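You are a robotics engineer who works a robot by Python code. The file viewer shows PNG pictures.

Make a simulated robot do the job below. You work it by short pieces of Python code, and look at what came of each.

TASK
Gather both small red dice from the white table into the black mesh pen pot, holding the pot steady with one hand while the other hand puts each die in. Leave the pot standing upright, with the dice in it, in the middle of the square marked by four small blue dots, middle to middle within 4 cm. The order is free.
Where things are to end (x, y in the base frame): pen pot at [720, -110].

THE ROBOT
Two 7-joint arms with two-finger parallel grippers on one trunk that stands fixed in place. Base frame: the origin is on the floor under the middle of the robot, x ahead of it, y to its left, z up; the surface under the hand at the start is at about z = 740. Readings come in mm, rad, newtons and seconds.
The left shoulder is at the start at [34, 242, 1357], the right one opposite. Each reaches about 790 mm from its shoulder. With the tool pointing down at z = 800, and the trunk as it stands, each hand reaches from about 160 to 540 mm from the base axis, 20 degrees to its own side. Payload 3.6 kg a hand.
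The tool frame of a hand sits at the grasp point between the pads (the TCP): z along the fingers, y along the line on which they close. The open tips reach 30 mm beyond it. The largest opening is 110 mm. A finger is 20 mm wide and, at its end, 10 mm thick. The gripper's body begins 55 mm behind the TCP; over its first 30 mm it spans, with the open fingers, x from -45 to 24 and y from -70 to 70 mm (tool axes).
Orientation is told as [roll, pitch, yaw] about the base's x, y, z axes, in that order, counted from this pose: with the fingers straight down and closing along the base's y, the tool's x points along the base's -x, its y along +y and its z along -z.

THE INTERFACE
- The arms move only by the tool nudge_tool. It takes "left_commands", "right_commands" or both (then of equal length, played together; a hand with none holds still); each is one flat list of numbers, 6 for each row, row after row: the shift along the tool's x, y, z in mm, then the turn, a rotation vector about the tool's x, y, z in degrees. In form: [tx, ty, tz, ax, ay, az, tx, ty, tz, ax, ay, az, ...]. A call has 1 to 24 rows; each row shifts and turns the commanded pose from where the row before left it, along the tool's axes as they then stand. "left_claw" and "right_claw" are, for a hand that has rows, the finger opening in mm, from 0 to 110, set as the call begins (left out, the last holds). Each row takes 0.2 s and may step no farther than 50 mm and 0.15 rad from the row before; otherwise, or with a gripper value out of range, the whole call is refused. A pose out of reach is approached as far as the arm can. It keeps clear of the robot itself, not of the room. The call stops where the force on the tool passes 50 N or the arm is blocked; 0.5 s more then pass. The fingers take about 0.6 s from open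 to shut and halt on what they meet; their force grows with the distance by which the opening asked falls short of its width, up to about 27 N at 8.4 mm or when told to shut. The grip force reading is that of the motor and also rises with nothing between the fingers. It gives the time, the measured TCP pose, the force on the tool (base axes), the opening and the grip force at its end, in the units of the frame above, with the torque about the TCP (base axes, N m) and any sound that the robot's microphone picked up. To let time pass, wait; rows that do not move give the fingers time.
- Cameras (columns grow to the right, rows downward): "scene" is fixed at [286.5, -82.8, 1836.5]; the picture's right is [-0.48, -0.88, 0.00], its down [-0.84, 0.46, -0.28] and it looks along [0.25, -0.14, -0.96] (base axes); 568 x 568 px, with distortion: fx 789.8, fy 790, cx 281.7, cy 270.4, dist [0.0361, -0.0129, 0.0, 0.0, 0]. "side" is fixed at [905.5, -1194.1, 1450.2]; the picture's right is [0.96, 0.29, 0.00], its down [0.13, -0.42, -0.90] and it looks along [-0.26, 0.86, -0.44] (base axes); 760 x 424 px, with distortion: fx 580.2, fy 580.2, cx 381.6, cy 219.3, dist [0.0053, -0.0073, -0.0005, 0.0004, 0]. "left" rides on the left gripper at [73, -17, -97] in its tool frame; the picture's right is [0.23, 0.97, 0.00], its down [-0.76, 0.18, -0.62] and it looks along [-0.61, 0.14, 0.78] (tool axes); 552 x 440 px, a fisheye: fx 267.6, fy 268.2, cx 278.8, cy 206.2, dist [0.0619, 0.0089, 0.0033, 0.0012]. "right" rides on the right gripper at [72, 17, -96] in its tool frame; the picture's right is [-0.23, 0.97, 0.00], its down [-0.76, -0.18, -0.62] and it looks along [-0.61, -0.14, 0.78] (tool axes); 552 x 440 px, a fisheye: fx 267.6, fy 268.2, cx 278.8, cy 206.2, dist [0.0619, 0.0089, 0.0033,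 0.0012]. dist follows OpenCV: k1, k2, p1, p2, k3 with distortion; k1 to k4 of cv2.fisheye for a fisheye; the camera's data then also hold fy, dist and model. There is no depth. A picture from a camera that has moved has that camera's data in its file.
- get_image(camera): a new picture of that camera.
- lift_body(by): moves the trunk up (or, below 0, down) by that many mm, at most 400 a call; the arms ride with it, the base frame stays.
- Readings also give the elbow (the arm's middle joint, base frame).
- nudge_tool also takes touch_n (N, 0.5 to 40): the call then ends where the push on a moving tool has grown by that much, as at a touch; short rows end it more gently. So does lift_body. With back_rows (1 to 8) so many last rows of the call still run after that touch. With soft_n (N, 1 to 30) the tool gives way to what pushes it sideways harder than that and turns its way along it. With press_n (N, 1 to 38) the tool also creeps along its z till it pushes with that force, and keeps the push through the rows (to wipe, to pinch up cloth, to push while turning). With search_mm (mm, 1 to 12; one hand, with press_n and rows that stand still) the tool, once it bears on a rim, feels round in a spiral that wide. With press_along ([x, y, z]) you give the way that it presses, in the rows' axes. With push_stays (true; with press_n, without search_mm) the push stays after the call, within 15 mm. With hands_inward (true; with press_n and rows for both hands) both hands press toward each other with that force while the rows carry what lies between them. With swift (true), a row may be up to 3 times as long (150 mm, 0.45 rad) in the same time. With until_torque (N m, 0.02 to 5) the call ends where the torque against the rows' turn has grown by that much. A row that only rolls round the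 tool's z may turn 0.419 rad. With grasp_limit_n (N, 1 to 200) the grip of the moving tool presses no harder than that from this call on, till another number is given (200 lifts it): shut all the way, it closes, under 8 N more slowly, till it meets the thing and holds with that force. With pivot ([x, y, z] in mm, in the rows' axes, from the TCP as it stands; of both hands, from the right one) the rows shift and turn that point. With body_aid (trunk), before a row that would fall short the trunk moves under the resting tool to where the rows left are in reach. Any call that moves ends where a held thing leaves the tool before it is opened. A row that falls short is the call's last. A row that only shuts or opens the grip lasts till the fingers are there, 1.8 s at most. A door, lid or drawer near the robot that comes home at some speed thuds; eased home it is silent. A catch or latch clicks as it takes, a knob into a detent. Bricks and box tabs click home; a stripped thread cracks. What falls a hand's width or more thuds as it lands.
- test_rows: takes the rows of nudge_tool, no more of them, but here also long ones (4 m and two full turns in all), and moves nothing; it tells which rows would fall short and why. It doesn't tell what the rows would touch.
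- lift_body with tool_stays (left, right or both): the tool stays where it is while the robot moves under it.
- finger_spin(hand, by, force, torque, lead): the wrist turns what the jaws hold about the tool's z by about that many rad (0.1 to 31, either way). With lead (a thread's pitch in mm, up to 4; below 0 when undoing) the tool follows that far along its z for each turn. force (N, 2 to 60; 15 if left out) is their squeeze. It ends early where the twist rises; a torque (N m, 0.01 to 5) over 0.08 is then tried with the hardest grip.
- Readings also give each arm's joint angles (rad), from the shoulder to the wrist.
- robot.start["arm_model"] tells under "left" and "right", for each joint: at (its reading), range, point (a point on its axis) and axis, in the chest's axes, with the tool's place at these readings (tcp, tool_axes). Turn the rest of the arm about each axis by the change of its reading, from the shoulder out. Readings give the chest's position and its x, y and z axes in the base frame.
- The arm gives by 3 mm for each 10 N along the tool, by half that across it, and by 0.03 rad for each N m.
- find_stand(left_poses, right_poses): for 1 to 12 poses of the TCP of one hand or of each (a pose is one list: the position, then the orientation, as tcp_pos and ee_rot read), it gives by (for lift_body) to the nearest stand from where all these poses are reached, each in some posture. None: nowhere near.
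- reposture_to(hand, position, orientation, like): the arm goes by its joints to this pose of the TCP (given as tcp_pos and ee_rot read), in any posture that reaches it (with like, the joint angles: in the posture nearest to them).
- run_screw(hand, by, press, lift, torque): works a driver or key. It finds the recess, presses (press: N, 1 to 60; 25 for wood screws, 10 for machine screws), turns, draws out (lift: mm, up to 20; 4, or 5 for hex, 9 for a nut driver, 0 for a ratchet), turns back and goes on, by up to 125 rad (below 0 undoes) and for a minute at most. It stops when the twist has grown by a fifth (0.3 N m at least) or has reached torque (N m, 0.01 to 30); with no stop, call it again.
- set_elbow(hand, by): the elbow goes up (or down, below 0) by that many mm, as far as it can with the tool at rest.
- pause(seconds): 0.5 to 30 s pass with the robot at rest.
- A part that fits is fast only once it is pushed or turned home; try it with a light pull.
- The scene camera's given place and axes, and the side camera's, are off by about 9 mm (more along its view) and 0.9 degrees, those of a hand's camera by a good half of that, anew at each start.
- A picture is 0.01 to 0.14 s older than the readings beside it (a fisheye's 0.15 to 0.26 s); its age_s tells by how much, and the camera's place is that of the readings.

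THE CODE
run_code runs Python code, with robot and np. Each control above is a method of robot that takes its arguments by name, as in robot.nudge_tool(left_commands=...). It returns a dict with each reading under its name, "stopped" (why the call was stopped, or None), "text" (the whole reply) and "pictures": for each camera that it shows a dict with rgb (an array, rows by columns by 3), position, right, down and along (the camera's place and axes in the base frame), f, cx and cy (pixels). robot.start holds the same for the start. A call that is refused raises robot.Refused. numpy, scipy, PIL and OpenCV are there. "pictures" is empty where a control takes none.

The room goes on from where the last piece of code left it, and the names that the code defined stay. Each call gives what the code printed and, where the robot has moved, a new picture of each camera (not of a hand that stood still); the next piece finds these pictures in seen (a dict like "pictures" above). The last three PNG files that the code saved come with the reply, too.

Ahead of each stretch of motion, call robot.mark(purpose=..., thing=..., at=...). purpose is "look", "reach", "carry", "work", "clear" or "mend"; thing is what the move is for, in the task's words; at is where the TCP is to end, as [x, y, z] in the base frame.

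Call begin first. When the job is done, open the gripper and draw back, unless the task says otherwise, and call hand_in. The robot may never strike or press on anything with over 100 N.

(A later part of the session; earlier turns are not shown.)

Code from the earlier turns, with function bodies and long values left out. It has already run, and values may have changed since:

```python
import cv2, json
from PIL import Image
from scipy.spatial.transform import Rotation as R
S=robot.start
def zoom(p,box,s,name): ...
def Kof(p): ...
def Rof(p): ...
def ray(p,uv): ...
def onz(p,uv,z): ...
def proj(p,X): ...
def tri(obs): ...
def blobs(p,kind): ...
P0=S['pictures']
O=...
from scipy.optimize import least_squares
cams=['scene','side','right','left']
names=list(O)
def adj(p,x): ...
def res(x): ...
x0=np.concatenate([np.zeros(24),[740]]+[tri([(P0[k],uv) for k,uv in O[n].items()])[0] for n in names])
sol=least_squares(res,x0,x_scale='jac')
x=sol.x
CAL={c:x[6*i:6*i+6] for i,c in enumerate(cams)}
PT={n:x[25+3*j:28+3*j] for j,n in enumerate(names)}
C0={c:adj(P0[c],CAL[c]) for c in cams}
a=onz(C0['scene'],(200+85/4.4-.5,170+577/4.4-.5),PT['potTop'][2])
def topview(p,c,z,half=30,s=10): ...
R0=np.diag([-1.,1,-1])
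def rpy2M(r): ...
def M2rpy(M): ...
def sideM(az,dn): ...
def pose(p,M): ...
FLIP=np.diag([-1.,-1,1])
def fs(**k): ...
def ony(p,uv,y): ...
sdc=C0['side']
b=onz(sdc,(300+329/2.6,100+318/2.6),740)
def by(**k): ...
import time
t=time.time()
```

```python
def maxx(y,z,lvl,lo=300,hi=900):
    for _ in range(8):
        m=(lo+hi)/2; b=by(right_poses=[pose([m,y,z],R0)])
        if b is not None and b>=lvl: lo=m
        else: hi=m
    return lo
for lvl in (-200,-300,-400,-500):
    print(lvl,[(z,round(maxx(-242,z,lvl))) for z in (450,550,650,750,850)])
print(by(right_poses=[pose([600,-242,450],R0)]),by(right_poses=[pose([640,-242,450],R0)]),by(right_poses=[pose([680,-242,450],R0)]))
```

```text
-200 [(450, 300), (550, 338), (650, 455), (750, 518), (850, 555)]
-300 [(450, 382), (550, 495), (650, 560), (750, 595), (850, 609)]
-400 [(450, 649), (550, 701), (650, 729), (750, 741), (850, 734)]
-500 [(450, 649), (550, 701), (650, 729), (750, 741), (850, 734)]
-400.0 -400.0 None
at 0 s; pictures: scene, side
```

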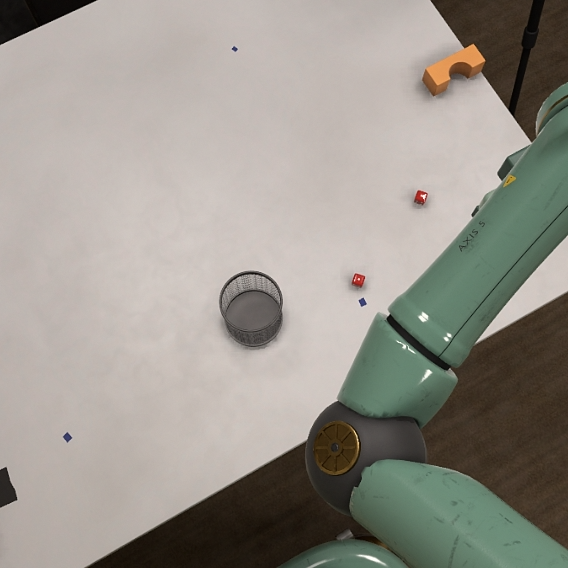

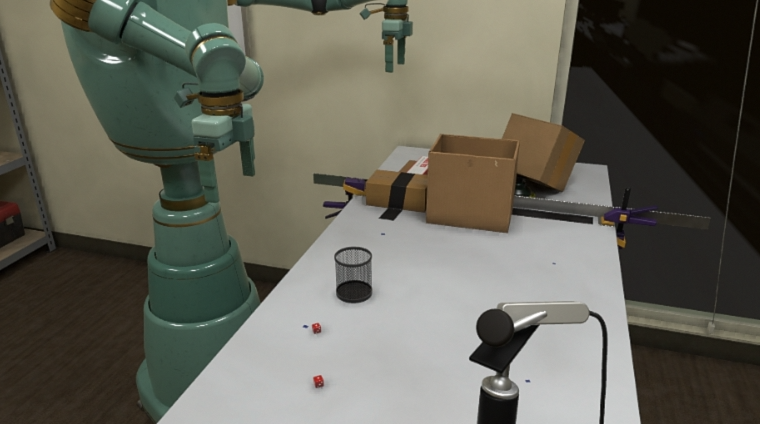

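```python
AM=S['arm_model']
def fk(h,q,ch):
    m=AM[h];Rm=np.eye(3);t=np.zeros(3);pts=[];axs=[]
    for i in range(7):
        p=np.array(m['point'][i]);a=np.array(m['axis'][i]);a/=np.linalg.norm(a)
        pts.append(Rm@p+t);axs.append(Rm@a)
        Ri=R.from_rotvec(a*(q[i]-m['at'][i])).as_matrix()
        t=t+Rm@(p-Ri@p);Rm=Rm@Ri
    cp,cA=ch
    return cA@(Rm@np.array(m['tcp'])+t)+cp, cA@Rm@np.array(m['tool_axes']).T, np.array(pts)@cA.T+cp, np.array(axs)@cA.T
def chest(r): return np.array(r['chest position']),np.array(r['chest axes']).T
def ikstep(h,q,ch,p,M,it=30):
    q=np.array(q,float);rg=np.array(AM[h]['range'])
    for _ in range(it):
        tp,tM,pts,ax=fk(h,q,ch)
        e=np.concatenate([(p-tp)/1000,.3*R.from_matrix(M@tM.T).as_rotvec()])
        if np.linalg.norm(e)<1e-4: break
        J=np.vstack([np.cross(ax,(tp-pts)/1000).T,.3*ax.T])
        q=np.clip(q+J.T@np.linalg.solve(J@J.T+1e-5*np.eye(6),e),rg[:,0]+.03,rg[:,1]-.03)
    return q,np.linalg.norm(e)*1000
def cur(r,h): return np.array(r[h+'_tcp_pos'],float),rpy2M(r[h+'_ee_rot'])
def rows_of(p0,M0,poses):
    out=[]
    for p,M in poses:
        out+=list(M0.T@(p-p0))+list(np.degrees(R.from_matrix(M0.T@M).as_rotvec())); p0,M0=p,M
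    return [round(float(v),3) for v in out]
def ease(n,a=.25):
    t=(np.arange(n)+.5)/n; v=np.minimum(1,np.minimum(t,1-t)/a+.08); return np.cumsum(v)/v.sum()
def path(pts,M0,M1,n,rad=30,rot=(0,1)):
    pts=[np.array(p,float) for p in pts];L=[pts[0]]
    for a,b,c in zip(pts,pts[1:],pts[2:]):
        r1=min(rad,.5*np.linalg.norm(b-a));r2=min(rad,.5*np.linalg.norm(c-b))
        s=b+(a-b)/np.linalg.norm(a-b)*r1;e=b+(c-b)/np.linalg.norm(c-b)*r2
        L+=[(1-t)**2*s+2*t*(1-t)*b+t*t*e for t in np.linspace(0,1,10)]
    L=np.array(L+[pts[-1]]);d=np.concatenate([[0],np.cumsum(np.linalg.norm(np.diff(L,axis=0),axis=1)+1e-9)]);d/=d[-1]
    rv=R.from_matrix(M0.T@M1).as_rotvec()
    return [(np.array([np.interp(s,d,L[:,k]) for k in range(3)]),M0@R.from_rotvec(rv*np.clip((s-rot[0])/(rot[1]-rot[0]),0,1)).as_matrix()) for s in ease(n)]
def chk(rows):
    a=np.array(rows).reshape(-1,6); return np.linalg.norm(a[:,:3],axis=1).max().round(1),np.radians(np.linalg.norm(a[:,3:],axis=1).max()).round(3)
def sim(h,q,ch,poses,pr=3):
    for i,(p,M) in enumerate(poses):
        q,e=ikstep(h,q,ch,p,M)
        if i%pr==pr-1 or i==len(poses)-1: print('  ',h,p.round(0),'q',q.round(2),'elbow',fk(h,q,ch)[2][3].round(0),'e %.1f'%e)
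    return q
def yawM(d): return rpy2M([0,0,np.radians(d)])
POT=np.array([535.2,-166.2,740]); DROP=385
ML=sideM(-55,25); gL=POT+[0,0,58]-8*ML[:,2]; preL=gL-105*ML[:,2]+[0,0,15]
MR=yawM(-45); preR=np.array([510,-321,850.])
up=np.array([0,0,DROP])
pl,Ml=cur(S,'left');pr_,Mr=cur(S,'right')
PL=path([pl,preL+up],Ml,ML,16);PR=path([pr_,preR+up],Mr,MR,16)
rl,rr=rows_of(pl,Ml,PL),rows_of(pr_,Mr,PR);print(chk(rl),chk(rr),gL,preL)
print(robot.test_rows(left_commands=rl,right_commands=rr)['text'])
ql=sim('left',S['left_joint angles'],chest(S),PL);qr=sim('right',S['right_joint angles'],chest(S),PR)
def chb(th): 
    th=np.radians(th);return np.array([343*np.sin(th),0,1356.4-369-343*(1-np.cos(th))]),R.from_euler('y',th).as_matrix()
for th in (5,9,13,18):
    ql=sim('left',ql,chb(th),[(preL,ML)]);qr=sim('right',qr,chb(th),[(preR,MR)])
ch=chb(18)
ql=sim('left',ql,ch,path([preL,gL],ML,ML,6));ql=sim('left',ql,ch,path([gL,[714,-103,801]],ML,sideM(-40,25),9))
qr=sim('right',qr,ch,path([preR,[510,-321,773],[510,-321,890],[535,-166,890],[535,-166,810],[535,-166,890],[574,-464,850],[574,-464,773]],MR,MR,30))
```

```text
(np.float64(38.6), np.float64(0.115)) (np.float64(14.9), np.float64(0.062)) [ 531.04130567 -160.26076899  801.38094609] [476.45844265 -82.30836195 860.75586358]
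every row is in reach
   left [ 468.  345. 1167.] q [ 1.14  1.03 -0.94  1.75  2.07 -2.1   1.24] elbow [ 202.  497. 1289.] e 0.0
   left [ 470.  233. 1188.] q [ 1.07  0.9  -0.85  1.98  1.86 -1.89  1.21] elbow [ 222.  474. 1264.] e 0.0
   left [ 472.  119. 1209.] q [ 1.01  0.68 -0.82  2.08  1.57 -1.73  1.12] elbow [ 254.  423. 1227.] e 0.0
   left [ 475.    6. 1230.] q [ 0.95  0.42 -0.84  2.05  1.25 -1.53  0.91] elbow [ 277.  348. 1191.] e 0.0
   left [ 476.  -75. 1244.] q [ 0.92  0.23 -0.88  1.94  1.04 -1.31  0.68] elbow [ 284.  292. 1175.] e 0.0
   left [ 476.  -82. 1246.] q [ 0.92  0.22 -0.89  1.92  1.02 -1.28  0.65] elbow [ 284.  287. 1174.] e 0.0
   right [ 414. -395. 1119.] q [ 1.05 -0.37  1.03  1.82  0.98  2.59  0.96] elbow [ 294. -152. 1209.] e 1.2
   right [ 439. -375. 1149.] q [ 1.1  -0.37  0.95  1.76  0.83  2.74  1.11] elbow [ 302. -150. 1224.] e 3.6
   right [ 465. -356. 1180.] q [ 1.17 -0.37  0.91  1.67  0.7   2.83  1.28] elbow [ 311. -150. 1246.] e 9.9
   right [ 490. -336. 1211.] q [ 1.28 -0.37  0.92  1.55  0.65  2.83  1.55] elbow [ 321. -150. 1275.] e 20.4
   right [ 508. -322. 1233.] q [ 1.35 -0.37  0.93  1.46  0.63  2.83  1.75] elbow [ 326. -150. 1296.] e 23.2
   right [ 510. -321. 1235.] q [ 1.36 -0.37  0.93  1.45  0.63  2.83  1.77] elbow [ 327. -150. 1299.] e 23.2
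   left [476. -82. 861.] q [ 0.91  0.22 -0.89  1.98  0.97 -1.3   0.67] elbow [289. 288. 788.] e 0.0
   right [ 510. -321.  850.] q [ 1.35 -0.37  0.92  1.55  0.61  2.83  1.71] elbow [ 340. -150.  912.] e 43.1
   left [476. -82. 861.] q [ 0.95  0.21 -0.89  2.07  0.96 -1.38  0.73] elbow [306. 285. 775.] e 0.0
   right [ 510. -321.  850.] q [ 1.43 -0.37  0.95  1.68  0.52  2.83  1.61] elbow [ 364. -151.  909.] e 72.6
   left [476. -82. 861.] q [ 0.99  0.2  -0.89  2.15  0.95 -1.47  0.8 ] elbow [324. 280. 762.] e 0.0
   right [ 510. -321.  850.] q [ 1.51 -0.37  0.96  1.8   0.44  2.83  1.51] elbow [ 388. -151.  905.] e 95.8
   left [476. -82. 861.] q [ 1.05  0.16 -0.89  2.25  0.96 -1.6   0.88] elbow [347. 270. 746.] e 0.0
   right [ 510. -321.  850.] q [ 1.62 -0.37  0.97  1.93  0.34  2.83  1.39] elbow [ 418. -151.  902.] e 116.5
   left [ 504. -121.  831.] q [ 1.03  0.09 -0.94  2.05  0.83 -1.43  0.76] elbow [343. 245. 741.] e 0.0
   left [ 531. -160.  801.] q [ 1.04  0.   -0.98  1.83  0.73 -1.25  0.66] elbow [344. 219. 742.] e 0.0
   left [ 584. -144.  801.] q [ 1.1   0.01 -0.93  1.7   0.73 -1.18  0.62] elbow [357. 222. 756.] e 0.0
   left [ 661. -120.  801.] q [ 1.19 -0.   -0.88  1.46  0.73 -1.05  0.55] elbow [376. 219. 780.] e 0.0
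   left [ 714. -103.  801.] q [ 1.27 -0.03 -0.85  1.25  0.72 -0.95  0.49] elbow [390. 210. 802.] e 0.0
   right [ 510. -321.  822.] q [ 1.52 -0.37  0.94  1.94  0.42  2.83  1.41] elbow [ 411. -151.  875.] e 114.2
   right [ 510. -321.  822.] q [ 1.52 -0.37  0.94  1.94  0.42  2.83  1.41] elbow [ 410. -151.  875.] e 114.2
   right [ 517. -280.  890.] q [ 1.75 -0.37  0.99  1.95  0.17  2.83  1.43] elbow [ 423. -151.  939.] e 181.8
   right [ 532. -182.  888.] q [ 1.73 -0.37  0.91  2.12 -0.06  2.83  1.6 ] elbow [ 423. -150.  936.] e 360.0
   right [ 535. -166.  855.] q [ 1.59 -0.37  0.8   2.15 -0.07  2.83  1.65] elbow [ 416. -148.  899.] e 395.0
   right [ 545. -242.  880.] q [ 1.71 -0.37  0.97  1.9   0.19  2.83  1.56] elbow [ 422. -151.  930.] e 230.7
   right [ 558. -340.  867.] q [ 1.7  -0.37  1.01  1.64  0.44  2.83  1.55] elbow [ 422. -152.  925.] e 50.4
   right [ 570. -436.  854.] q [ 1.68 -0.17  1.    1.42  0.61  2.83  1.54] elbow [ 433. -215.  918.] e 0.1
   right [ 574. -464.  801.] q [ 1.52 -0.05  0.93  1.37  0.84  2.83  1.6 ] elbow [ 423. -248.  870.] e 0.1
   right [ 574. -464.  773.] q [ 1.43 -0.03  0.88  1.37  0.96  2.83  1.65] elbow [ 414. -254.  845.] e 0.1
at 0 s; pictures: scene, side
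```

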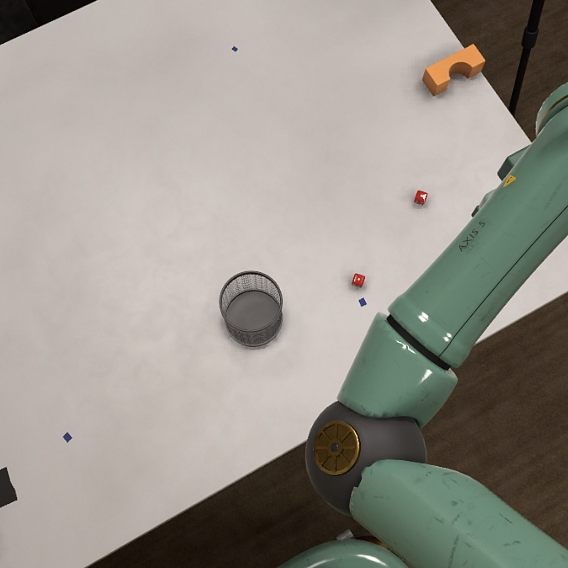

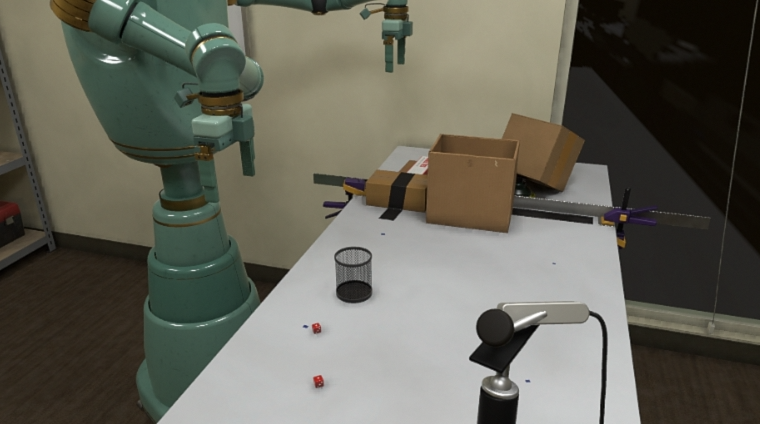

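```python
def ikel(h,q0,ch,p,M,ez):
    rg=np.array(AM[h]['range'])
    def f(q):
        tp,tM,pts,ax=fk(h,q,ch)
        return np.concatenate([p-tp,300*R.from_matrix(M@tM.T).as_rotvec(),[.05*(pts[3][2]-ez)]])
    s=least_squares(f,np.clip(q0,rg[:,0]+.04,rg[:,1]-.04),bounds=(rg[:,0]+.03,rg[:,1]-.03))
    return s.x,np.linalg.norm(s.fun[:6]),fk(h,s.x,ch)[2][3]
rng=np.random.default_rng(0)
def allsol(h,ch,p,M,ez,n=25):
    rg=np.array(AM[h]['range']);out=[]
    for _ in range(n):
        q,e,el=ikel(h,rng.uniform(rg[:,0],rg[:,1]),ch,np.array(p,float),M,ez)
        if e<1 and abs(el[2]-ez)<25 and not any(np.abs(q-o).max()<.1 for o in out):
            out.append(q);print('  ',q.round(2),el.round(0))
    return out
print('L start',S['left_joint angles']);sl=allsol('left',chest(S),preL+up,ML,950+DROP)
print('R start',S['right_joint angles']);sr=allsol('right',chest(S),preR+up,MR,970+DROP)
print('R over pot');allsol('right',chb(18),[535,-166,885],MR,1000);
print('L target');allsol('left',chb(18),[714,-103,801],sideM(-40,25),930);
```

```text
L start [1.175, 1.052, -0.99, 1.607, 2.147, -2.213, 1.257]
   [ 1.54  0.43 -1.59  1.92  0.84 -0.77  1.19] [ 328.  344. 1335.]
   [ 1.54  0.42 -1.59  1.92 -2.7   0.77 -2.36] [ 328.  344. 1335.]
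R start [1.018, -0.37, 1.056, 1.855, 1.035, 2.546, 0.876]
   [ 1.57  0.84 -1.28  1.45 -2.47  2.3  -2.6 ] [ 263. -454. 1355.]
   [ 1.57  0.84 -1.28  1.45  2.35 -2.3   2.22] [ 263. -454. 1355.]
R over pot
   [ 1.99  0.64 -1.37  1.74 -2.27  2.3  -2.07] [ 390. -405. 1000.]
   [ 1.99  0.64 -1.37  1.74  2.55 -2.3   2.75] [ 390. -405. 1000.]
   [-1.12  2.5   1.74  1.74  2.54 -2.26  2.72] [ 388. -406. 1006.]
   [-1.12  2.5   1.74  1.74 -2.23  2.26 -2.05] [ 388. -406. 1006.]
L target
   [ 1.78  0.13 -1.7   1.25  0.73 -0.57  1.22] [436. 253. 930.]
   [ 1.78  0.13 -1.7   1.25 -2.7   0.57 -2.22] [436. 253. 930.]
at 0 s; pictures: none, as the robot has not moved
```

```python
def jpath(h,qa,qb,ch,n=9):
    for t in np.linspace(0,1,n):
        q=np.array(qa)*(1-t)+np.array(qb)*t;tp,tM,pts,_=fk(h,q,ch);print('   %.2f'%t,tp.round(0),'z',tM[:,2].round(2),'x',tM[:,0].round(2),'el',pts[3].round(0))
qs=S['right_joint angles']
for qb in ([1.57,.84,-1.28,1.45,-2.47,2.3,2.11],[1.57,.84,-1.28,1.45,-2.47,2.3,-2.6],[1.57,.84,-1.28,1.45,2.35,-2.3,2.22]):
    print(qb);jpath('right',qs,qb,chest(S))
print('left');jpath('left',S['left_joint angles'],sl[0],chest(S))
ch=chb(18)
for q0,M in (([1.57,.84,-1.28,1.45,2.35,-2.3,2.22],MR),([1.57,.84,-1.28,1.45,-2.47,2.3,2.11],yawM(45))):
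    q=np.array(q0)
    for th in (5,9,13,18): q,e=ikstep('right',q,chb(th),preR,M)
    pv=preR
    for w in [preR+.01,[510,-321,773],[510,-321,890],[535,-166,890],[535,-166,810],[535,-166,890],[574,-464,850],[574,-464,773]]:
        q=sim('right',q,ch,path([pv,w],M,M,6),pr=99);pv=w
    print()
q=sl[0]
for th in (5,9,13,18): q=sim('left',q,chb(th),[(preL,ML)])
q=sim('left',q,ch,path([preL,gL],ML,ML,6));q=sim('left',q,ch,path([gL,[714,-103,801]],ML,sideM(-40,25),9))
```

```text
[1.57, 0.84, -1.28, 1.45, -2.47, 2.3, 2.11]
   0.00 [ 401. -402. 1105.] z [-0.  0. -1.] x [-1.  0.  0.] el [ 290. -152. 1201.]
   0.12 [ 367. -473. 1231.] z [-0.28 -0.4  -0.87] x [-0.93  0.34  0.14] el [ 311. -194. 1220.]
   0.25 [ 311. -479. 1376.] z [-0.59 -0.59 -0.55] x [-0.7   0.72 -0.02] el [ 325. -234. 1243.]
   0.38 [ 260. -408. 1495.] z [-0.87 -0.44 -0.21] x [-0.33  0.85 -0.42] el [ 331. -273. 1266.]
   0.50 [ 242. -285. 1548.] z [-1.   -0.02 -0.06] x [ 0.04  0.56 -0.83] el [ 331. -311. 1289.]
   0.62 [ 280. -170. 1518.] z [-0.89  0.43 -0.18] x [ 0.19 -0.03 -0.98] el [ 324. -349. 1311.]
   0.75 [ 362. -123. 1427.] z [-0.57  0.64 -0.52] x [ 0.04 -0.6  -0.8 ] el [ 310. -385. 1329.]
   0.88 [ 454. -179. 1318.] z [-0.21  0.47 -0.85] x [-0.33 -0.86 -0.39] el [ 289. -421. 1344.]
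   1.00 [ 509. -322. 1237.] z [ 0.  0. -1.] x [-0.7  -0.71 -0.  ] el [ 262. -455. 1355.]
[1.57, 0.84, -1.28, 1.45, -2.47, 2.3, -2.6]
   0.00 [ 401. -402. 1105.] z [-0.  0. -1.] x [-1.  0.  0.] el [ 290. -152. 1201.]
   0.12 [ 367. -473. 1231.] z [-0.28 -0.4  -0.87] x [-0.91 -0.19  0.38] el [ 311. -194. 1220.]
   0.25 [ 311. -479. 1376.] z [-0.59 -0.59 -0.55] x [-0.64 -0.07  0.76] el [ 325. -234. 1243.]
   0.38 [ 260. -408. 1495.] z [-0.87 -0.44 -0.21] x [-0.29  0.13  0.95] el [ 331. -273. 1266.]
   0.50 [ 242. -285. 1548.] z [-1.   -0.02 -0.06] x [-0.06  0.19  0.98] el [ 331. -311. 1289.]
   0.62 [ 280. -170. 1518.] z [-0.89  0.43 -0.18] x [-0.1   0.21  0.97] el [ 324. -349. 1311.]
   0.75 [ 362. -123. 1426.] z [-0.57  0.64 -0.52] x [-0.35  0.38  0.86] el [ 310. -385. 1329.]
   0.88 [ 454. -179. 1318.] z [-0.21  0.47 -0.85] x [-0.58  0.64  0.5 ] el [ 289. -421. 1344.]
   1.00 [ 509. -322. 1237.] z [ 0.  0. -1.] x [-0.71  0.71 -0.  ] el [ 262. -455. 1355.]
[1.57, 0.84, -1.28, 1.45, 2.35, -2.3, 2.22]
   0.00 [ 401. -402. 1105.] z [-0.  0. -1.] x [-1.  0.  0.] el [ 290. -152. 1201.]
   0.12 [ 425. -520. 1253.] z [ 0.03 -0.65 -0.76] x [-0.98 -0.16  0.09] el [ 311. -194. 1220.]
   0.25 [ 447. -554. 1467.] z [ 0.12 -0.99 -0.07] x [-0.97 -0.13  0.19] el [ 325. -234. 1243.]
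   0.38 [ 460. -459. 1664.] z [ 0.18 -0.71  0.68] x [-0.97 -0.04  0.23] el [ 331. -273. 1266.]
   0.50 [ 480. -277. 1743.] z [0.25 0.02 0.97] x [-0.97  0.07  0.25] el [ 331. -311. 1289.]
   0.62 [ 514. -116. 1670.] z [0.35 0.71 0.62] x [-0.93  0.21  0.29] el [ 324. -349. 1311.]
   0.75 [ 546.  -72. 1502.] z [ 0.4   0.91 -0.12] x [-0.86  0.41  0.29] el [ 310. -385. 1329.]
   0.88 [ 548. -159. 1335.] z [ 0.28  0.58 -0.76] x [-0.77  0.62  0.18] el [ 289. -421. 1344.]
   1.00 [ 510. -322. 1237.] z [ 0.01  0.   -1.  ] x [-0.71  0.7  -0.  ] el [ 262. -455. 1355.]
left
   0.00 [ 465.  397. 1158.] z [ 0.  0. -1.] x [-1. -0. -0.] el [ 199.  501. 1296.]
   0.12 [ 494.  347. 1155.] z [ 0.12 -0.01 -0.99] x [-0.99  0.02 -0.12] el [ 220.  486. 1295.]
   0.25 [ 520.  294. 1157.] z [ 0.26 -0.04 -0.97] x [-0.96  0.06 -0.26] el [ 240.  469. 1295.]
   0.38 [ 541.  236. 1165.] z [ 0.39 -0.09 -0.92] x [-0.91  0.11 -0.4 ] el [ 259.  451. 1297.]
   0.50 [ 554.  173. 1178.] z [ 0.51 -0.18 -0.84] x [-0.83  0.18 -0.54] el [ 276.  431. 1302.]
   0.62 [ 556.  108. 1194.] z [ 0.59 -0.3  -0.75] x [-0.71  0.24 -0.66] el [ 292.  411. 1308.]
   0.75 [ 545.   42. 1213.] z [ 0.63 -0.44 -0.64] x [-0.57  0.29 -0.77] el [ 306.  389. 1316.]
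   0.88 [ 518.  -23. 1231.] z [ 0.61 -0.59 -0.52] x [-0.41  0.33 -0.85] el [ 318.  367. 1325.]
   1.00 [ 476.  -82. 1246.] z [ 0.52 -0.74 -0.42] x [-0.24  0.35 -0.91] el [ 328.  344. 1335.]
   right [ 510. -321.  850.] q [ 1.82  1.07 -1.24  1.88  2.48 -2.33  2.46] elbow [ 298. -503.  962.] e 0.0
   right [ 510. -321.  773.] q [ 1.57  1.08 -1.18  1.92  2.21 -2.14  2.32] elbow [ 290. -505.  922.] e 0.1
   right [ 510. -321.  890.] q [ 1.95  1.05 -1.28  1.84  2.63 -2.43  2.53] elbow [ 303. -499.  985.] e 0.0
   right [ 535. -166.  890.] q [ 1.99  0.63 -1.35  1.73  2.57 -2.32  2.77] elbow [ 390. -404. 1001.] e 0.0
   right [ 535. -166.  810.] q [ 1.77  0.65 -1.3   1.8   2.32 -2.23  2.71] elbow [ 389. -409.  941.] e 0.1
   right [ 535. -166.  890.] q [ 1.99  0.63 -1.35  1.73  2.57 -2.33  2.77] elbow [ 390. -404. 1000.] e 0.1
   right [ 574. -464.  850.] q [ 1.71  1.05 -1.04  1.34  2.35 -2.47  1.98] elbow [ 302. -500.  948.] e 0.0
   right [ 574. -464.  773.] q [ 1.47  1.05 -0.94  1.37  2.11 -2.23  1.81] elbow [ 292. -501.  910.] e 0.1

   right [ 510. -321.  850.] q [ 1.74  1.06 -1.14  1.88 -2.46  2.41  2.25] elbow [ 301. -500.  951.] e 0.0
   right [ 510. -321.  773.] q [ 1.5   1.07 -1.09  1.92 -2.47  2.2   2.37] elbow [ 290. -503.  912.] e 0.1
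   right [ 510. -321.  890.] q [ 1.87  1.04 -1.18  1.84 -2.47  2.52  2.18] elbow [ 306. -497.  974.] e 0.0
   right [ 535. -166.  890.] q [ 1.86  0.6  -1.17  1.73 -2.55  2.56  2.47] elbow [ 397. -396.  971.] e 0.0
   right [ 535. -166.  810.] q [ 1.65  0.62 -1.15  1.8  -2.63  2.42  2.55] elbow [ 390. -401.  913.] e 0.1
   right [ 535. -166.  890.] q [ 1.86  0.6  -1.17  1.73 -2.55  2.56  2.47] elbow [ 397. -396.  970.] e 0.1
   right [ 574. -464.  850.] q [ 1.86  1.08 -1.28  1.34 -2.49  2.31  1.75] elbow [ 296. -504.  969.] e 0.0
   right [ 574. -464.  773.] q [ 1.63  1.09 -1.19  1.37 -2.43  2.09  1.9 ] elbow [ 289. -507.  933.] e 0.1

   left [476. -82. 861.] q [ 1.53  0.43 -1.57  1.98  0.78 -0.83  1.23] elbow [342. 346. 946.] e 0.0
   left [476. -82. 861.] q [ 1.57  0.44 -1.54  2.07  0.78 -0.93  1.28] elbow [364. 348. 934.] e 0.0
   left [476. -82. 861.] q [ 1.61  0.44 -1.5   2.15  0.79 -1.04  1.33] elbow [386. 348. 922.] e 0.0
   left [476. -82. 861.] q [ 1.68  0.43 -1.47  2.25  0.82 -1.17  1.4 ] elbow [415. 344. 907.] e 0.0
   left [ 504. -121.  831.] q [ 1.62  0.31 -1.5   2.05  0.73 -1.08  1.34] elbow [421. 308. 888.] e 0.0
   left [ 531. -160.  801.] q [ 1.58  0.18 -1.53  1.83  0.65 -0.96  1.27] elbow [423. 270. 873.] e 0.0
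   left [ 584. -144.  801.] q [ 1.61  0.2  -1.53  1.7   0.67 -0.87  1.23] elbow [425. 275. 882.] e 0.0
   left [ 661. -120.  801.] q [ 1.66  0.18 -1.53  1.46  0.71 -0.74  1.14] elbow [429. 269. 895.] e 0.0
   left [ 714. -103.  801.] q [ 1.69  0.13 -1.55  1.25  0.76 -0.64  1.06] elbow [432. 254. 905.] e 0.0
at 0 s; pictures: none, as the robot has not moved
```

```python
def chz(d): 
    c,A=chest(S);return c+[0,0,-d],A
def scan(h,ch,p,M,q0):
    rg=np.array(AM[h]['range']);out=[];q=np.array(q0,float)
    idx=[0,1,3,4,5,6]
    for q3 in np.arange(1.6,-1.7,-.2):
        def f(v):
            qq=np.insert(v,2,q3);tp,tM,_,_=fk(h,qq,ch);return np.concatenate([p-tp,300*R.from_matrix(M@tM.T).as_rotvec()])
        lo=rg[idx,0]+.05;hi=rg[idx,1]-.05;lo[4]=0;lo[3]=-1
        g=np.array([1.1,.2-.5*q3,1.5,min(2.7,2.1-1.1*q3),2.3,.9]);
        s=least_squares(f,np.clip(g,lo+.01,hi-.01),bounds=(lo,hi),max_nfev=25)
        if s.cost<.5:
            qq=np.insert(s.x,2,q3);out.append((qq,fk(h,qq,ch)[2][3]))
    return out
def show(o):
    if not o: return 'none'
    return ' '.join('%.1f'%q[2] for q,_ in o)+' | '+' .. '.join(f'{q.round(1).tolist()} el {e.round(0).tolist()}' for q,e in (o[0],o[-1]))
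def lean(M,az,t):
    az=np.radians(az);return R.from_rotvec(np.radians(t)*np.array([np.sin(az),-np.cos(az),0])).as_matrix()@M
print(lean(R0,0,20)[:,2])
for d in (230,280,330):
    print('== trunk',d)
    for n,p,M in [('die1',[510,-321,773],MR),('die1 t15',[510,-321,773],lean(MR,-45,15)),('die2 t15',[574,-464,773],lean(MR,-45,15)),('die2 t25',[574,-464,773],lean(MR,-45,25)),('over',[535,-166,880],MR),('over t12',[535,-166,880],lean(MR,0,12)),('in',[535,-166,810],MR)]:
        print(n,show(scan('right',chz(d),np.array(p,float),M,qs)))
```

```text
[ 0.34202014  0.         -0.93969262]
== trunk 230
die1 0.8 0.6 0.4 0.2 0.0 | [0.9, -0.3, 0.8, 1.3, 1.6, 2.2, 2.5] el [267.0, -166.0, 932.0] .. [0.6, 0.2, 0.0, 1.3, 2.3, 2.5, 2.9] el [230.0, -302.0, 890.0]
die1 t15 0.6 0.4 0.2 | [0.7, -0.4, 0.6, 1.5, 1.8, 2.0, 2.7] el [227.0, -150.0, 898.0] .. [0.5, -0.1, 0.2, 1.5, 2.1, 2.2, 2.9] el [206.0, -232.0, 865.0]
die2 t15 1.6 1.4 1.2 1.0 0.8 0.6 0.4 | [1.3, -0.1, 1.6, 0.9, 1.4, 1.3, 2.7] el [331.0, -242.0, 1030.0] .. [0.9, 0.2, 0.4, 0.9, 2.3, 1.8, 2.9] el [275.0, -312.0, 940.0]
die2 t25 1.6 1.4 1.2 1.0 0.8 0.6 | [1.3, -0.2, 1.6, 1.1, 1.6, 1.1, 2.7] el [325.0, -204.0, 1021.0] .. [0.8, 0.0, 0.6, 1.1, 2.2, 1.6, 2.9] el [266.0, -266.0, 918.0]
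over none
over t12 0.0 -0.2 | [0.7, -0.2, 0.0, 1.5, 1.8, 2.7, 2.8] el [251.0, -175.0, 911.0] .. [0.8, -0.0, -0.2, 1.5, 2.0, 2.8, 2.9] el [259.0, -224.0, 910.0]
in 0.2 0.0 | [0.8, -0.3, 0.2, 1.2, 1.8, 2.5, 2.9] el [256.0, -153.0, 924.0] .. [0.8, -0.2, 0.0, 1.2, 2.0, 2.6, 2.9] el [259.0, -187.0, 916.0]
== trunk 280
die1 0.8 0.6 0.4 -0.2 | [0.9, -0.3, 0.8, 1.4, 1.4, 2.4, 2.4] el [279.0, -158.0, 901.0] .. [0.7, 0.4, -0.2, 1.4, 2.4, 2.7, 2.9] el [239.0, -346.0, 864.0]
die1 t15 0.4 0.2 0.0 | [0.7, -0.2, 0.4, 1.6, 1.7, 2.3, 2.6] el [231.0, -182.0, 841.0] .. [0.6, 0.1, 0.0, 1.6, 2.1, 2.5, 2.8] el [217.0, -283.0, 826.0]
die2 t15 1.6 1.4 1.2 1.0 0.8 0.6 0.4 0.2 | [1.4, -0.1, 1.6, 1.0, 1.4, 1.4, 2.6] el [338.0, -227.0, 1008.0] .. [0.9, 0.3, 0.2, 1.0, 2.4, 2.0, 2.9] el [272.0, -335.0, 897.0]
die2 t25 1.6 1.4 1.2 1.0 0.8 0.6 0.4 | [1.4, -0.3, 1.6, 1.2, 1.5, 1.1, 2.6] el [332.0, -191.0, 999.0] .. [0.8, 0.1, 0.4, 1.2, 2.2, 1.8, 2.9] el [263.0, -291.0, 869.0]
over none
over t12 none
in 0.2 | [0.8, -0.3, 0.2, 1.3, 1.5, 2.8, 2.6] el [268.0, -149.0, 891.0] .. [0.8, -0.3, 0.2, 1.3, 1.5, 2.8, 2.6] el [268.0, -149.0, 891.0]
== trunk 330
die1 0.8 | [1.0, -0.4, 0.8, 1.4, 1.2, 2.5, 2.2] el [292.0, -154.0, 874.0] .. [1.0, -0.4, 0.8, 1.4, 1.2, 2.5, 2.2] el [292.0, -154.0, 874.0]
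die1 t15 0.4 0.2 | [0.7, -0.2, 0.4, 1.7, 1.5, 2.5, 2.4] el [250.0, -178.0, 810.0] .. [0.7, -0.1, 0.2, 1.7, 1.6, 2.8, 2.4] el [243.0, -229.0, 794.0]
die2 t15 1.6 1.4 1.2 1.0 0.8 0.6 0.4 0.2 0.0 | [1.5, -0.2, 1.6, 1.1, 1.3, 1.4, 2.6] el [343.0, -219.0, 987.0] .. [0.9, 0.4, 0.0, 1.1, 2.5, 2.2, 2.9] el [272.0, -365.0, 866.0]
die2 t25 1.6 1.4 1.2 1.0 0.8 0.6 0.4 0.2 | [1.5, -0.3, 1.6, 1.3, 1.5, 1.2, 2.6] el [337.0, -183.0, 980.0] .. [0.8, 0.3, 0.2, 1.3, 2.3, 2.1, 2.9] el [263.0, -327.0, 832.0]
over none
over t12 none
in none
at 0 s; pictures: none, as the robot has not moved
```

```python
sh=np.array([-30,0,290.])
for yaw in (-35,):
  for zr in (880,830,810,795,770,740):
    M=yawM(yaw)
    PL=[(gL+sh,ML),(gL+sh,ML)];PR=[(POT+[0,0,150]+sh,M),(POT+[0,0,zr-740]+sh,M)]
    print(yaw,zr,robot.test_rows(left_commands=rows_of(pl,Ml,PL),right_commands=rows_of(pr_,Mr,PR))['text'])
```

```text
-35 880 right hand would fall short: row 1, 2 (row 1: joint 2, 6 at its end (1 is at the shoulder); short by 214.0 mm and 0.471 rad; another posture of the arm reaches the last pose; with body_aid the robot looks for a place from which the rows are in reach)
-35 830 right hand would fall short: row 1, 2 (row 1: joint 2, 6 at its end (1 is at the shoulder); short by 214.0 mm and 0.471 rad; another posture of the arm reaches the last pose; with body_aid the robot looks for a place from which the rows are in reach)
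-35 810 right hand would fall short: row 1, 2 (row 1: joint 2, 6 at its end (1 is at the shoulder); short by 214.0 mm and 0.471 rad; another posture of the arm reaches the last pose; with body_aid the robot looks for a place from which the rows are in reach)
-35 795 right hand would fall short: row 1, 2 (row 1: joint 2, 6 at its end (1 is at the shoulder); short by 214.0 mm and 0.471 rad; another posture of the arm reaches the last pose; with body_aid the robot looks for a place from which the rows are in reach)
-35 770 right hand would fall short: row 1, 2 (row 1: joint 2, 6 at its end (1 is at the shoulder); short by 214.0 mm and 0.471 rad; another posture of the arm reaches the last pose; with body_aid the robot looks for a place from which the rows are in reach)
-35 740 right hand would fall short: row 1, 2 (row 1: joint 2, 6 at its end (1 is at the shoulder); short by 214.0 mm and 0.471 rad; another posture of the arm reaches the last pose; with body_aid the robot looks for a place from which the rows are in reach)
at 0 s; pictures: scene, side
```

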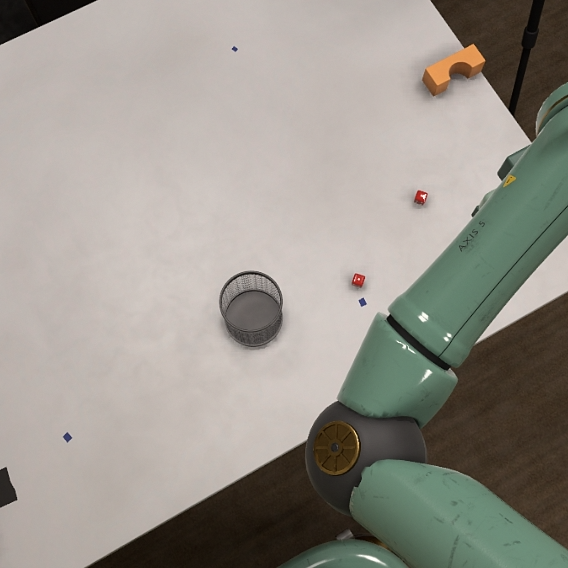

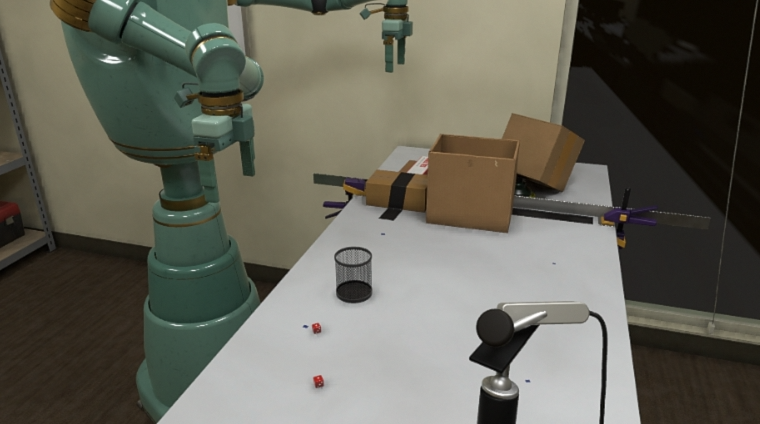

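```python
def rep(r):
    print('t',r['time_s'],'stopped',r['stopped'],'chest',r['chest position'],r['chest axes'][2],r['trunk travel left (down, up)'])
    for h in ('left','right'):
        print(h,r[h+'_tcp_pos'],r[h+'_ee_rot'],'F',r[h+'_force'],'w',r[h+'_gripper_width'],'g',r[h+'_grip_force'],'\n    q',r[h+'_joint angles'],'el',r[h+'_elbow'])
qR,e,el=ikel('right',[1.57,.84,-1.28,1.45,2.35,-2.3,2.22],chest(S),preR+up,MR,985+DROP);print(qR,e,el)
robot.mark(purpose='reach',thing='small red die',at=[float(v) for v in preR+up])
try:
    r=robot.reposture_to(hand='right',position=[float(v) for v in preR+up],orientation=[float(v) for v in M2rpy(MR)],like=[float(v) for v in qR]);rep(r)
except robot.Refused as e: print('REF',e)
```

```text
[ 1.65014154  0.8476765  -1.41138484  1.44520161  2.35084097 -2.19981603
  2.16183301] 3.437279984608563e-13 [ 260.1755246  -456.51369414 1370.        ]
t 8.2 stopped None chest [13.0, 0.2, 1356.6] [0.0383, 0.0, 0.9993] [-471.0, 292.0]
left [466.5, 396.9, 1157.9] [0.0, -0.001, 0.001] F [0.4, 0.3, 0.0] w 109.9 g 0.0 
    q [1.173, 1.052, -0.99, 1.607, 2.149, -2.213, 1.258] el [200.0, 498.7, 1296.1]
right [510.2, -321.4, 1235.5] [0.003, 0.005, -0.785] F [0.1, -0.1, 0.0] w 109.9 g 0.1 
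    q [1.669, 0.855, -1.443, 1.452, 2.351, -2.169, 2.143] el [259.3, -459.4, 1371.3]
at 8 s; pictures: scene, right, side
```

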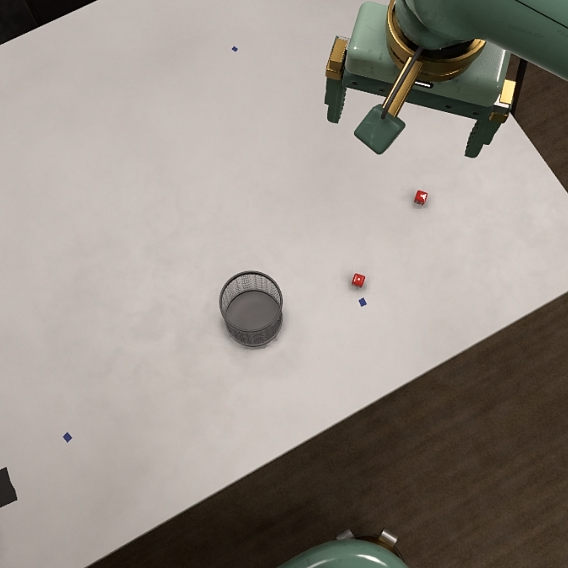

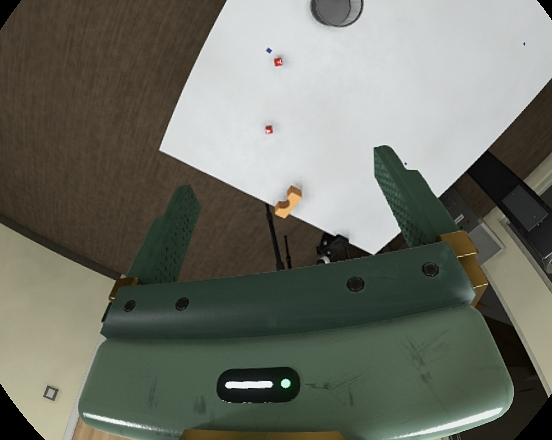

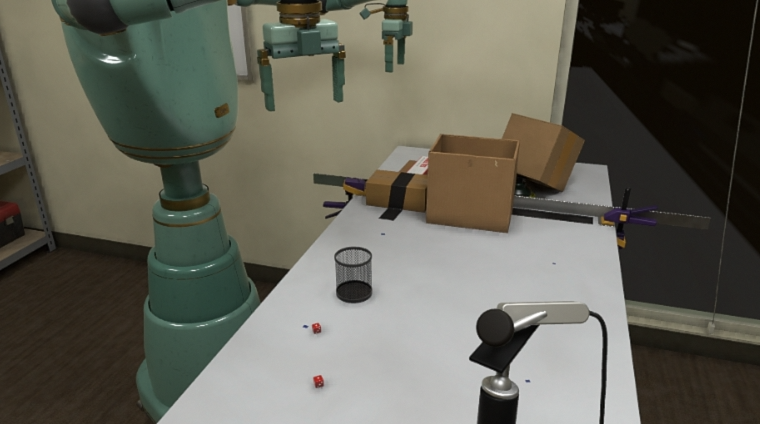

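```python
P1=dict(seen);C1={c:adj(P1[c],CAL[c]) for c in P1}
zoom(P1['side'],(40,0,360,260),3.6,'a.png');zoom(P1['scene'],(260,490,460,568),5,'b.png');zoom(P1['scene'],(310,0,530,170),5,'c.png')
for uv in [(389,538),(346,535)]: print(tri([(C1['scene'],uv),(C1['side'],(222,110))]))
for uv in [(282,566),(310,548),(345,540),(380,543),(410,565)]: print([onz(C1['scene'],uv,z).round(0) for z in (300,1100,1300)])
pl,Ml=cur(r,'left');pr_,Mr=cur(r,'right')
sh=np.array([-40,0,385.])
for yaw in (-35,):
  for zr in (880,830,810,795,770,740):
    M=yawM(yaw)
    PL=[(gL+sh,ML),(gL+sh,ML)];PR=[(POT+[0,0,150]+sh,M),(POT+[0,0,zr-740]+sh,M)]
    print(yaw,zr,robot.test_rows(left_commands=rows_of(pl,Ml,PL),right_commands=rows_of(pr_,Mr,PR))['text'])
```

```text
(array([ 233.8, -143.4, 1125.1]), [6.0, 6.0])
(array([ 239. , -121.8, 1119.4]), [10.1, 10.1])
[array([206., -27., 300.]), array([ 251.,  -57., 1100.]), array([ 263.,  -64., 1300.])]
[array([208., -86., 300.]), array([ 252.,  -85., 1100.]), array([ 263.,  -85., 1300.])]
[array([ 189., -148.,  300.]), array([ 243., -115., 1100.]), array([ 257., -106., 1300.])]
[array([ 154., -201.,  300.]), array([ 227., -140., 1100.]), array([ 245., -124., 1300.])]
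[array([  97., -229.,  300.]), array([ 199., -153., 1100.]), array([ 225., -134., 1300.])]
-35 880 every row is in reach
-35 830 every row is in reach
-35 810 every row is in reach
-35 795 every row is in reach
-35 770 every row is in reach
-35 740 every row is in reach
at 8 s; pictures: scene, side, a.png, b.png, c.png
```

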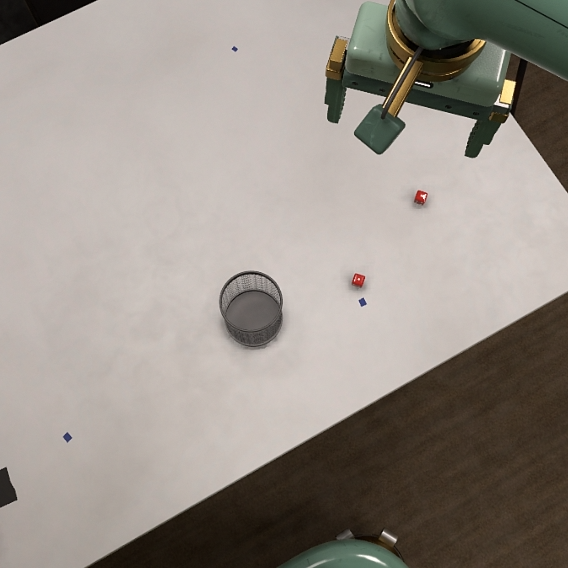

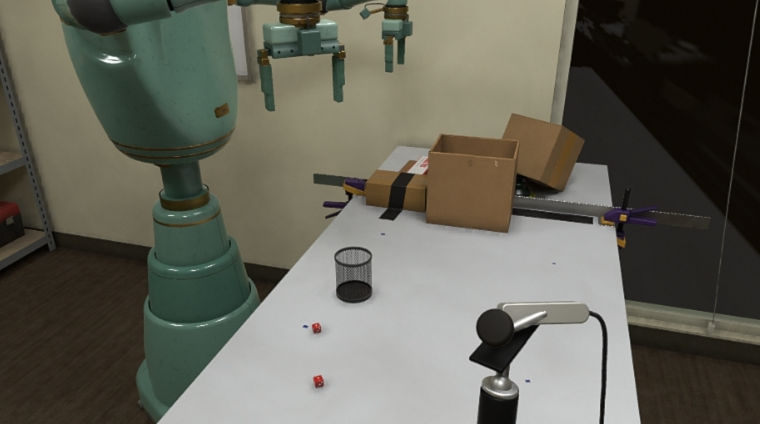

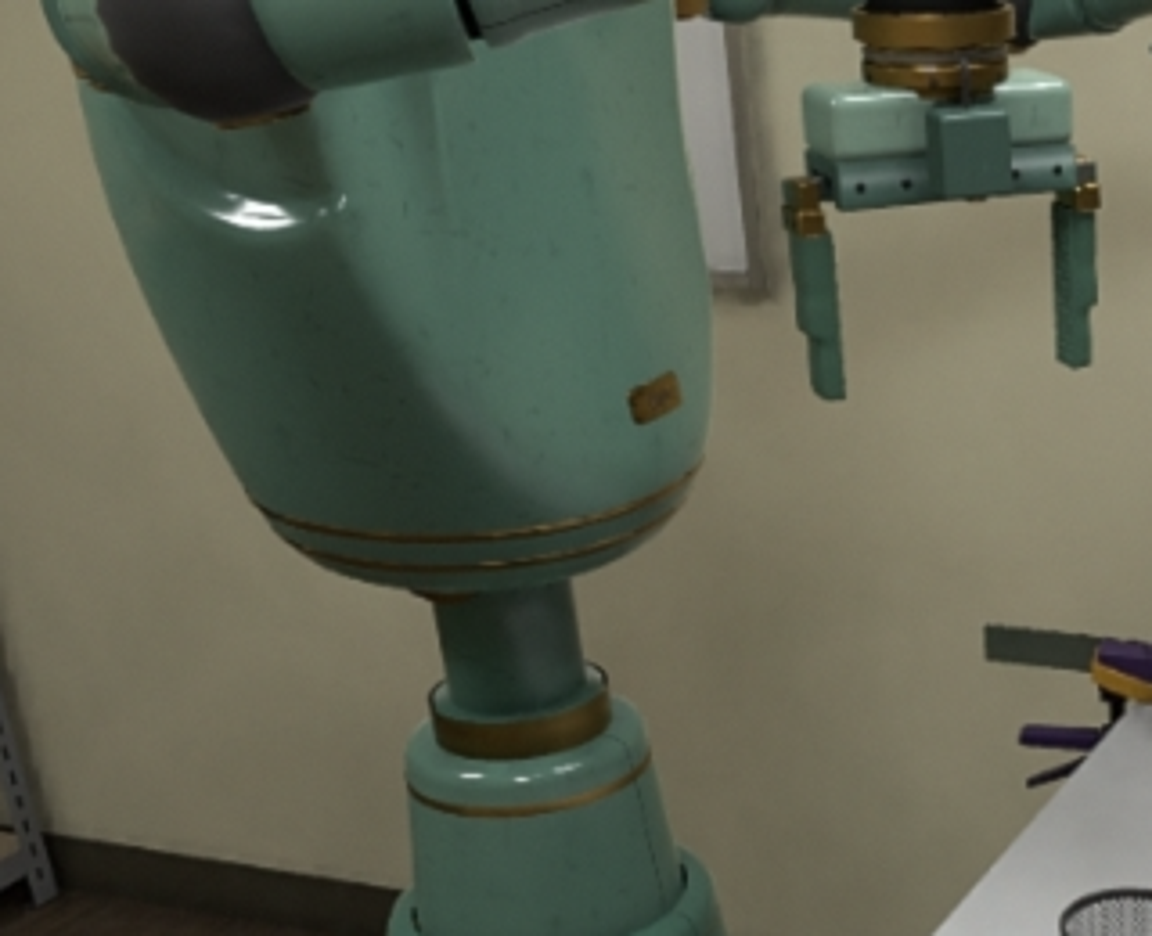

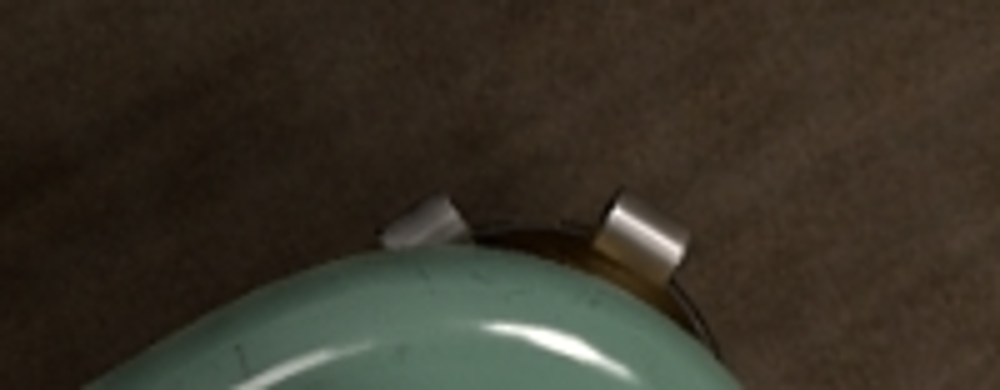

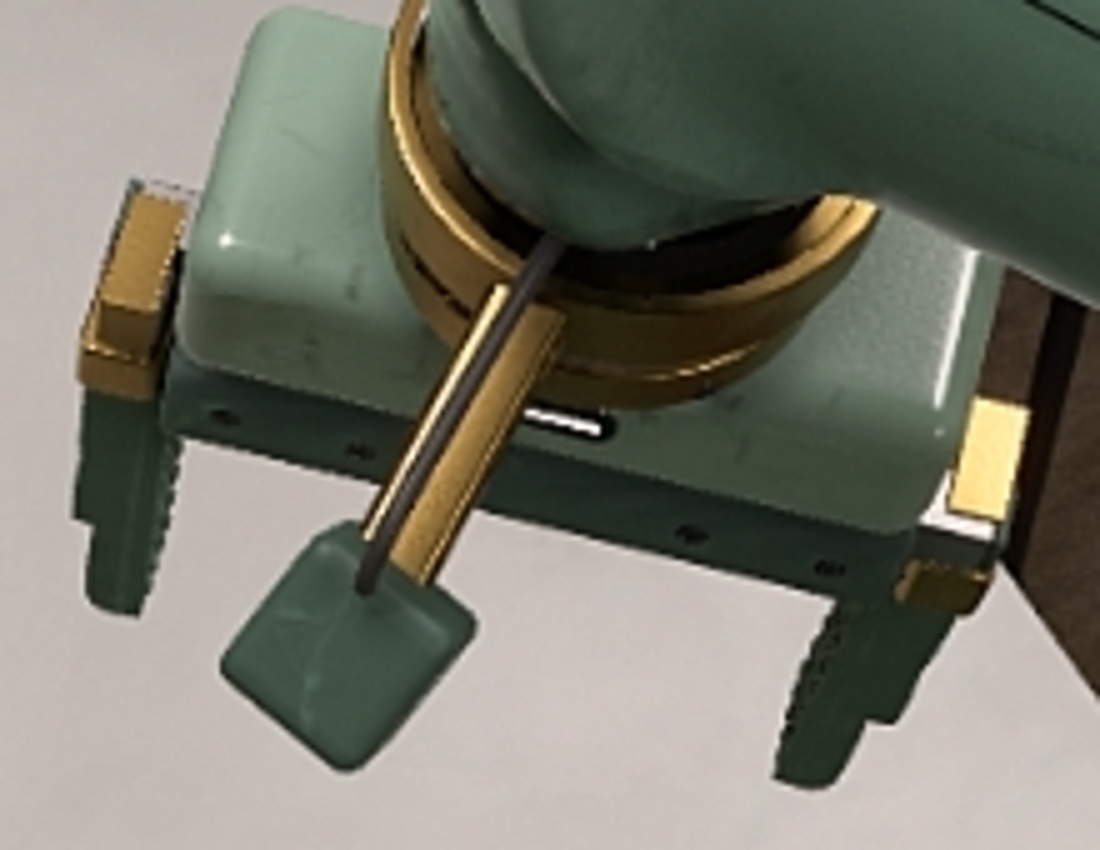

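```python
from scipy.spatial import cKDTree
def boxp(x,y,z,s=3):
    g=np.meshgrid(*[np.linspace(a,b,max(2,int(abs(b-a)/s)+1)) for a,b in (x,y,z)]);return np.stack([a.ravel() for a in g],1)
def cyl(rad,z0,z1):
    return np.array([[rad*np.cos(a),rad*np.sin(a),z] for a in np.linspace(0,6.283,70) for z in np.arange(z0,z1+.1,3)])
def handpts(h,w,fingers=True):
    s=1 if h=='right' else -1
    A=np.array([[-.23*s,.97,0],[-.76,-.18*s,-.62],[-.61,-.14*s,.78]])
    cam=boxp((-13,13),(-13,13),(-24,0))@A+[72,17*s,-96]
    L=[boxp((-24,24),(-70,70),(-98,-55)),boxp((-45,-24),(-19,19),(-94,-55)),cyl(36,-130,-96),cyl(42,-240,-130),cam]
    if fingers:
        for t in (1,-1): L+=[boxp((-10,10),(t*w/2,t*(w/2+10)),(0,30),2),boxp((-11,11),(t*w/2,t*(w/2+15)),(-55,4),2)]
    return np.vstack(L)
potp=cyl(41,0,96)+POT; potin=cyl(37,0,96)+POT
for dn,hz,back in [(25,58,8),(25,52,10),(20,60,10),(20,58,12),(30,48,14)]:
    M=sideM(-55,dn);g=POT+[0,0,hz]-back*M[:,2];A=handpts('left',80)@M.T+g;T=cKDTree(A)
    print(dn,hz,back,'table',(A[:,2].min()-740).round(1),'palm-pot',cKDTree(handpts('left',80,False)@M.T+g).query(potp)[0].min().round(1),
      [(yaw,zr,T.query(handpts('right',24)@yawM(yaw).T+POT+[0,0,zr-740]-3*yawM(yaw)[:,0])[0].min().round(1).item()) for yaw in (-35,-45) for zr in (830,815,805)])
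print('fingers-pot',cKDTree(potin).query(handpts('right',25)@yawM(-35).T+POT+[0,0,72])[0].min())
```

```text
25 58 8 table 16.3 palm-pot 9.8 [(-35, 830, 14.9), (-35, 815, 9.5), (-35, 805, 8.3), (-45, 830, 16.1), (-45, 815, 12.0), (-45, 805, 11.0)]
25 52 10 table 11.1 palm-pot 9.4 [(-35, 830, 14.9), (-35, 815, 12.7), (-35, 805, 9.8), (-45, 830, 16.1), (-45, 815, 13.0), (-45, 805, 11.2)]
20 60 10 table 6.4 palm-pot 14.2 [(-35, 830, 14.9), (-35, 815, 10.0), (-35, 805, 9.8), (-45, 830, 16.1), (-45, 815, 11.5), (-45, 805, 11.0)]
20 58 12 table 5.1 palm-pot 15.5 [(-35, 830, 14.9), (-35, 815, 10.5), (-35, 805, 9.8), (-45, 830, 16.1), (-45, 815, 12.0), (-45, 805, 11.0)]
30 48 14 table 22.2 palm-pot 9.5 [(-35, 830, 15.1), (-35, 815, 11.4), (-35, 805, 7.7), (-45, 830, 16.8), (-45, 815, 14.1), (-45, 805, 12.0)]
fingers-pot 7.393245560792865
at 8 s; pictures: none, as the robot has not moved
```

```python
ML=sideM(-52,26); gL=POT+[0,0,55]-10*ML[:,2]; preL=gL-95*ML[:,2]+[0,0,20]
qL,e,el=ikel('left',sl[0],chest(r),preL+up,ML,990+DROP);print(qL,e,el,preL)
robot.mark(purpose='reach',thing='black mesh pen pot',at=[float(v) for v in preL+up])
try:
    r=robot.reposture_to(hand='left',position=[float(v) for v in preL+up],orientation=[float(v) for v in M2rpy(ML)],like=[float(v) for v in qL]);rep(r)
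except robot.Refused as e: print('REF',e)
```

```text
[ 1.68797866  0.36422875 -1.74408619  1.91083893  0.76035325 -0.77325617
  1.43313537] 3.320678258486202e-13 [ 333.65790368  326.07976677 1375.        ] [477.0979488  -91.83276576 861.02897041]
t 10.3 stopped None chest [13.4, 0.2, 1356.1] [0.0388, 0.0, 0.9992] [-471.0, 292.0]
left [477.7, -91.9, 1247.0] [-0.005, -1.115, -0.903] F [-0.5, 1.1, 0.8] w 109.9 g 0.0 
    q [1.646, 0.372, -1.698, 1.915, 0.787, -0.803, 1.388] el [338.4, 325.5, 1365.6]
right [510.4, -321.2, 1235.1] [0.003, 0.003, -0.782] F [0.6, -0.1, -0.1] w 109.9 g 0.0 
    q [1.669, 0.855, -1.443, 1.452, 2.353, -2.169, 2.143] el [259.3, -459.4, 1371.3]
at 10 s; pictures: scene, left, side
```

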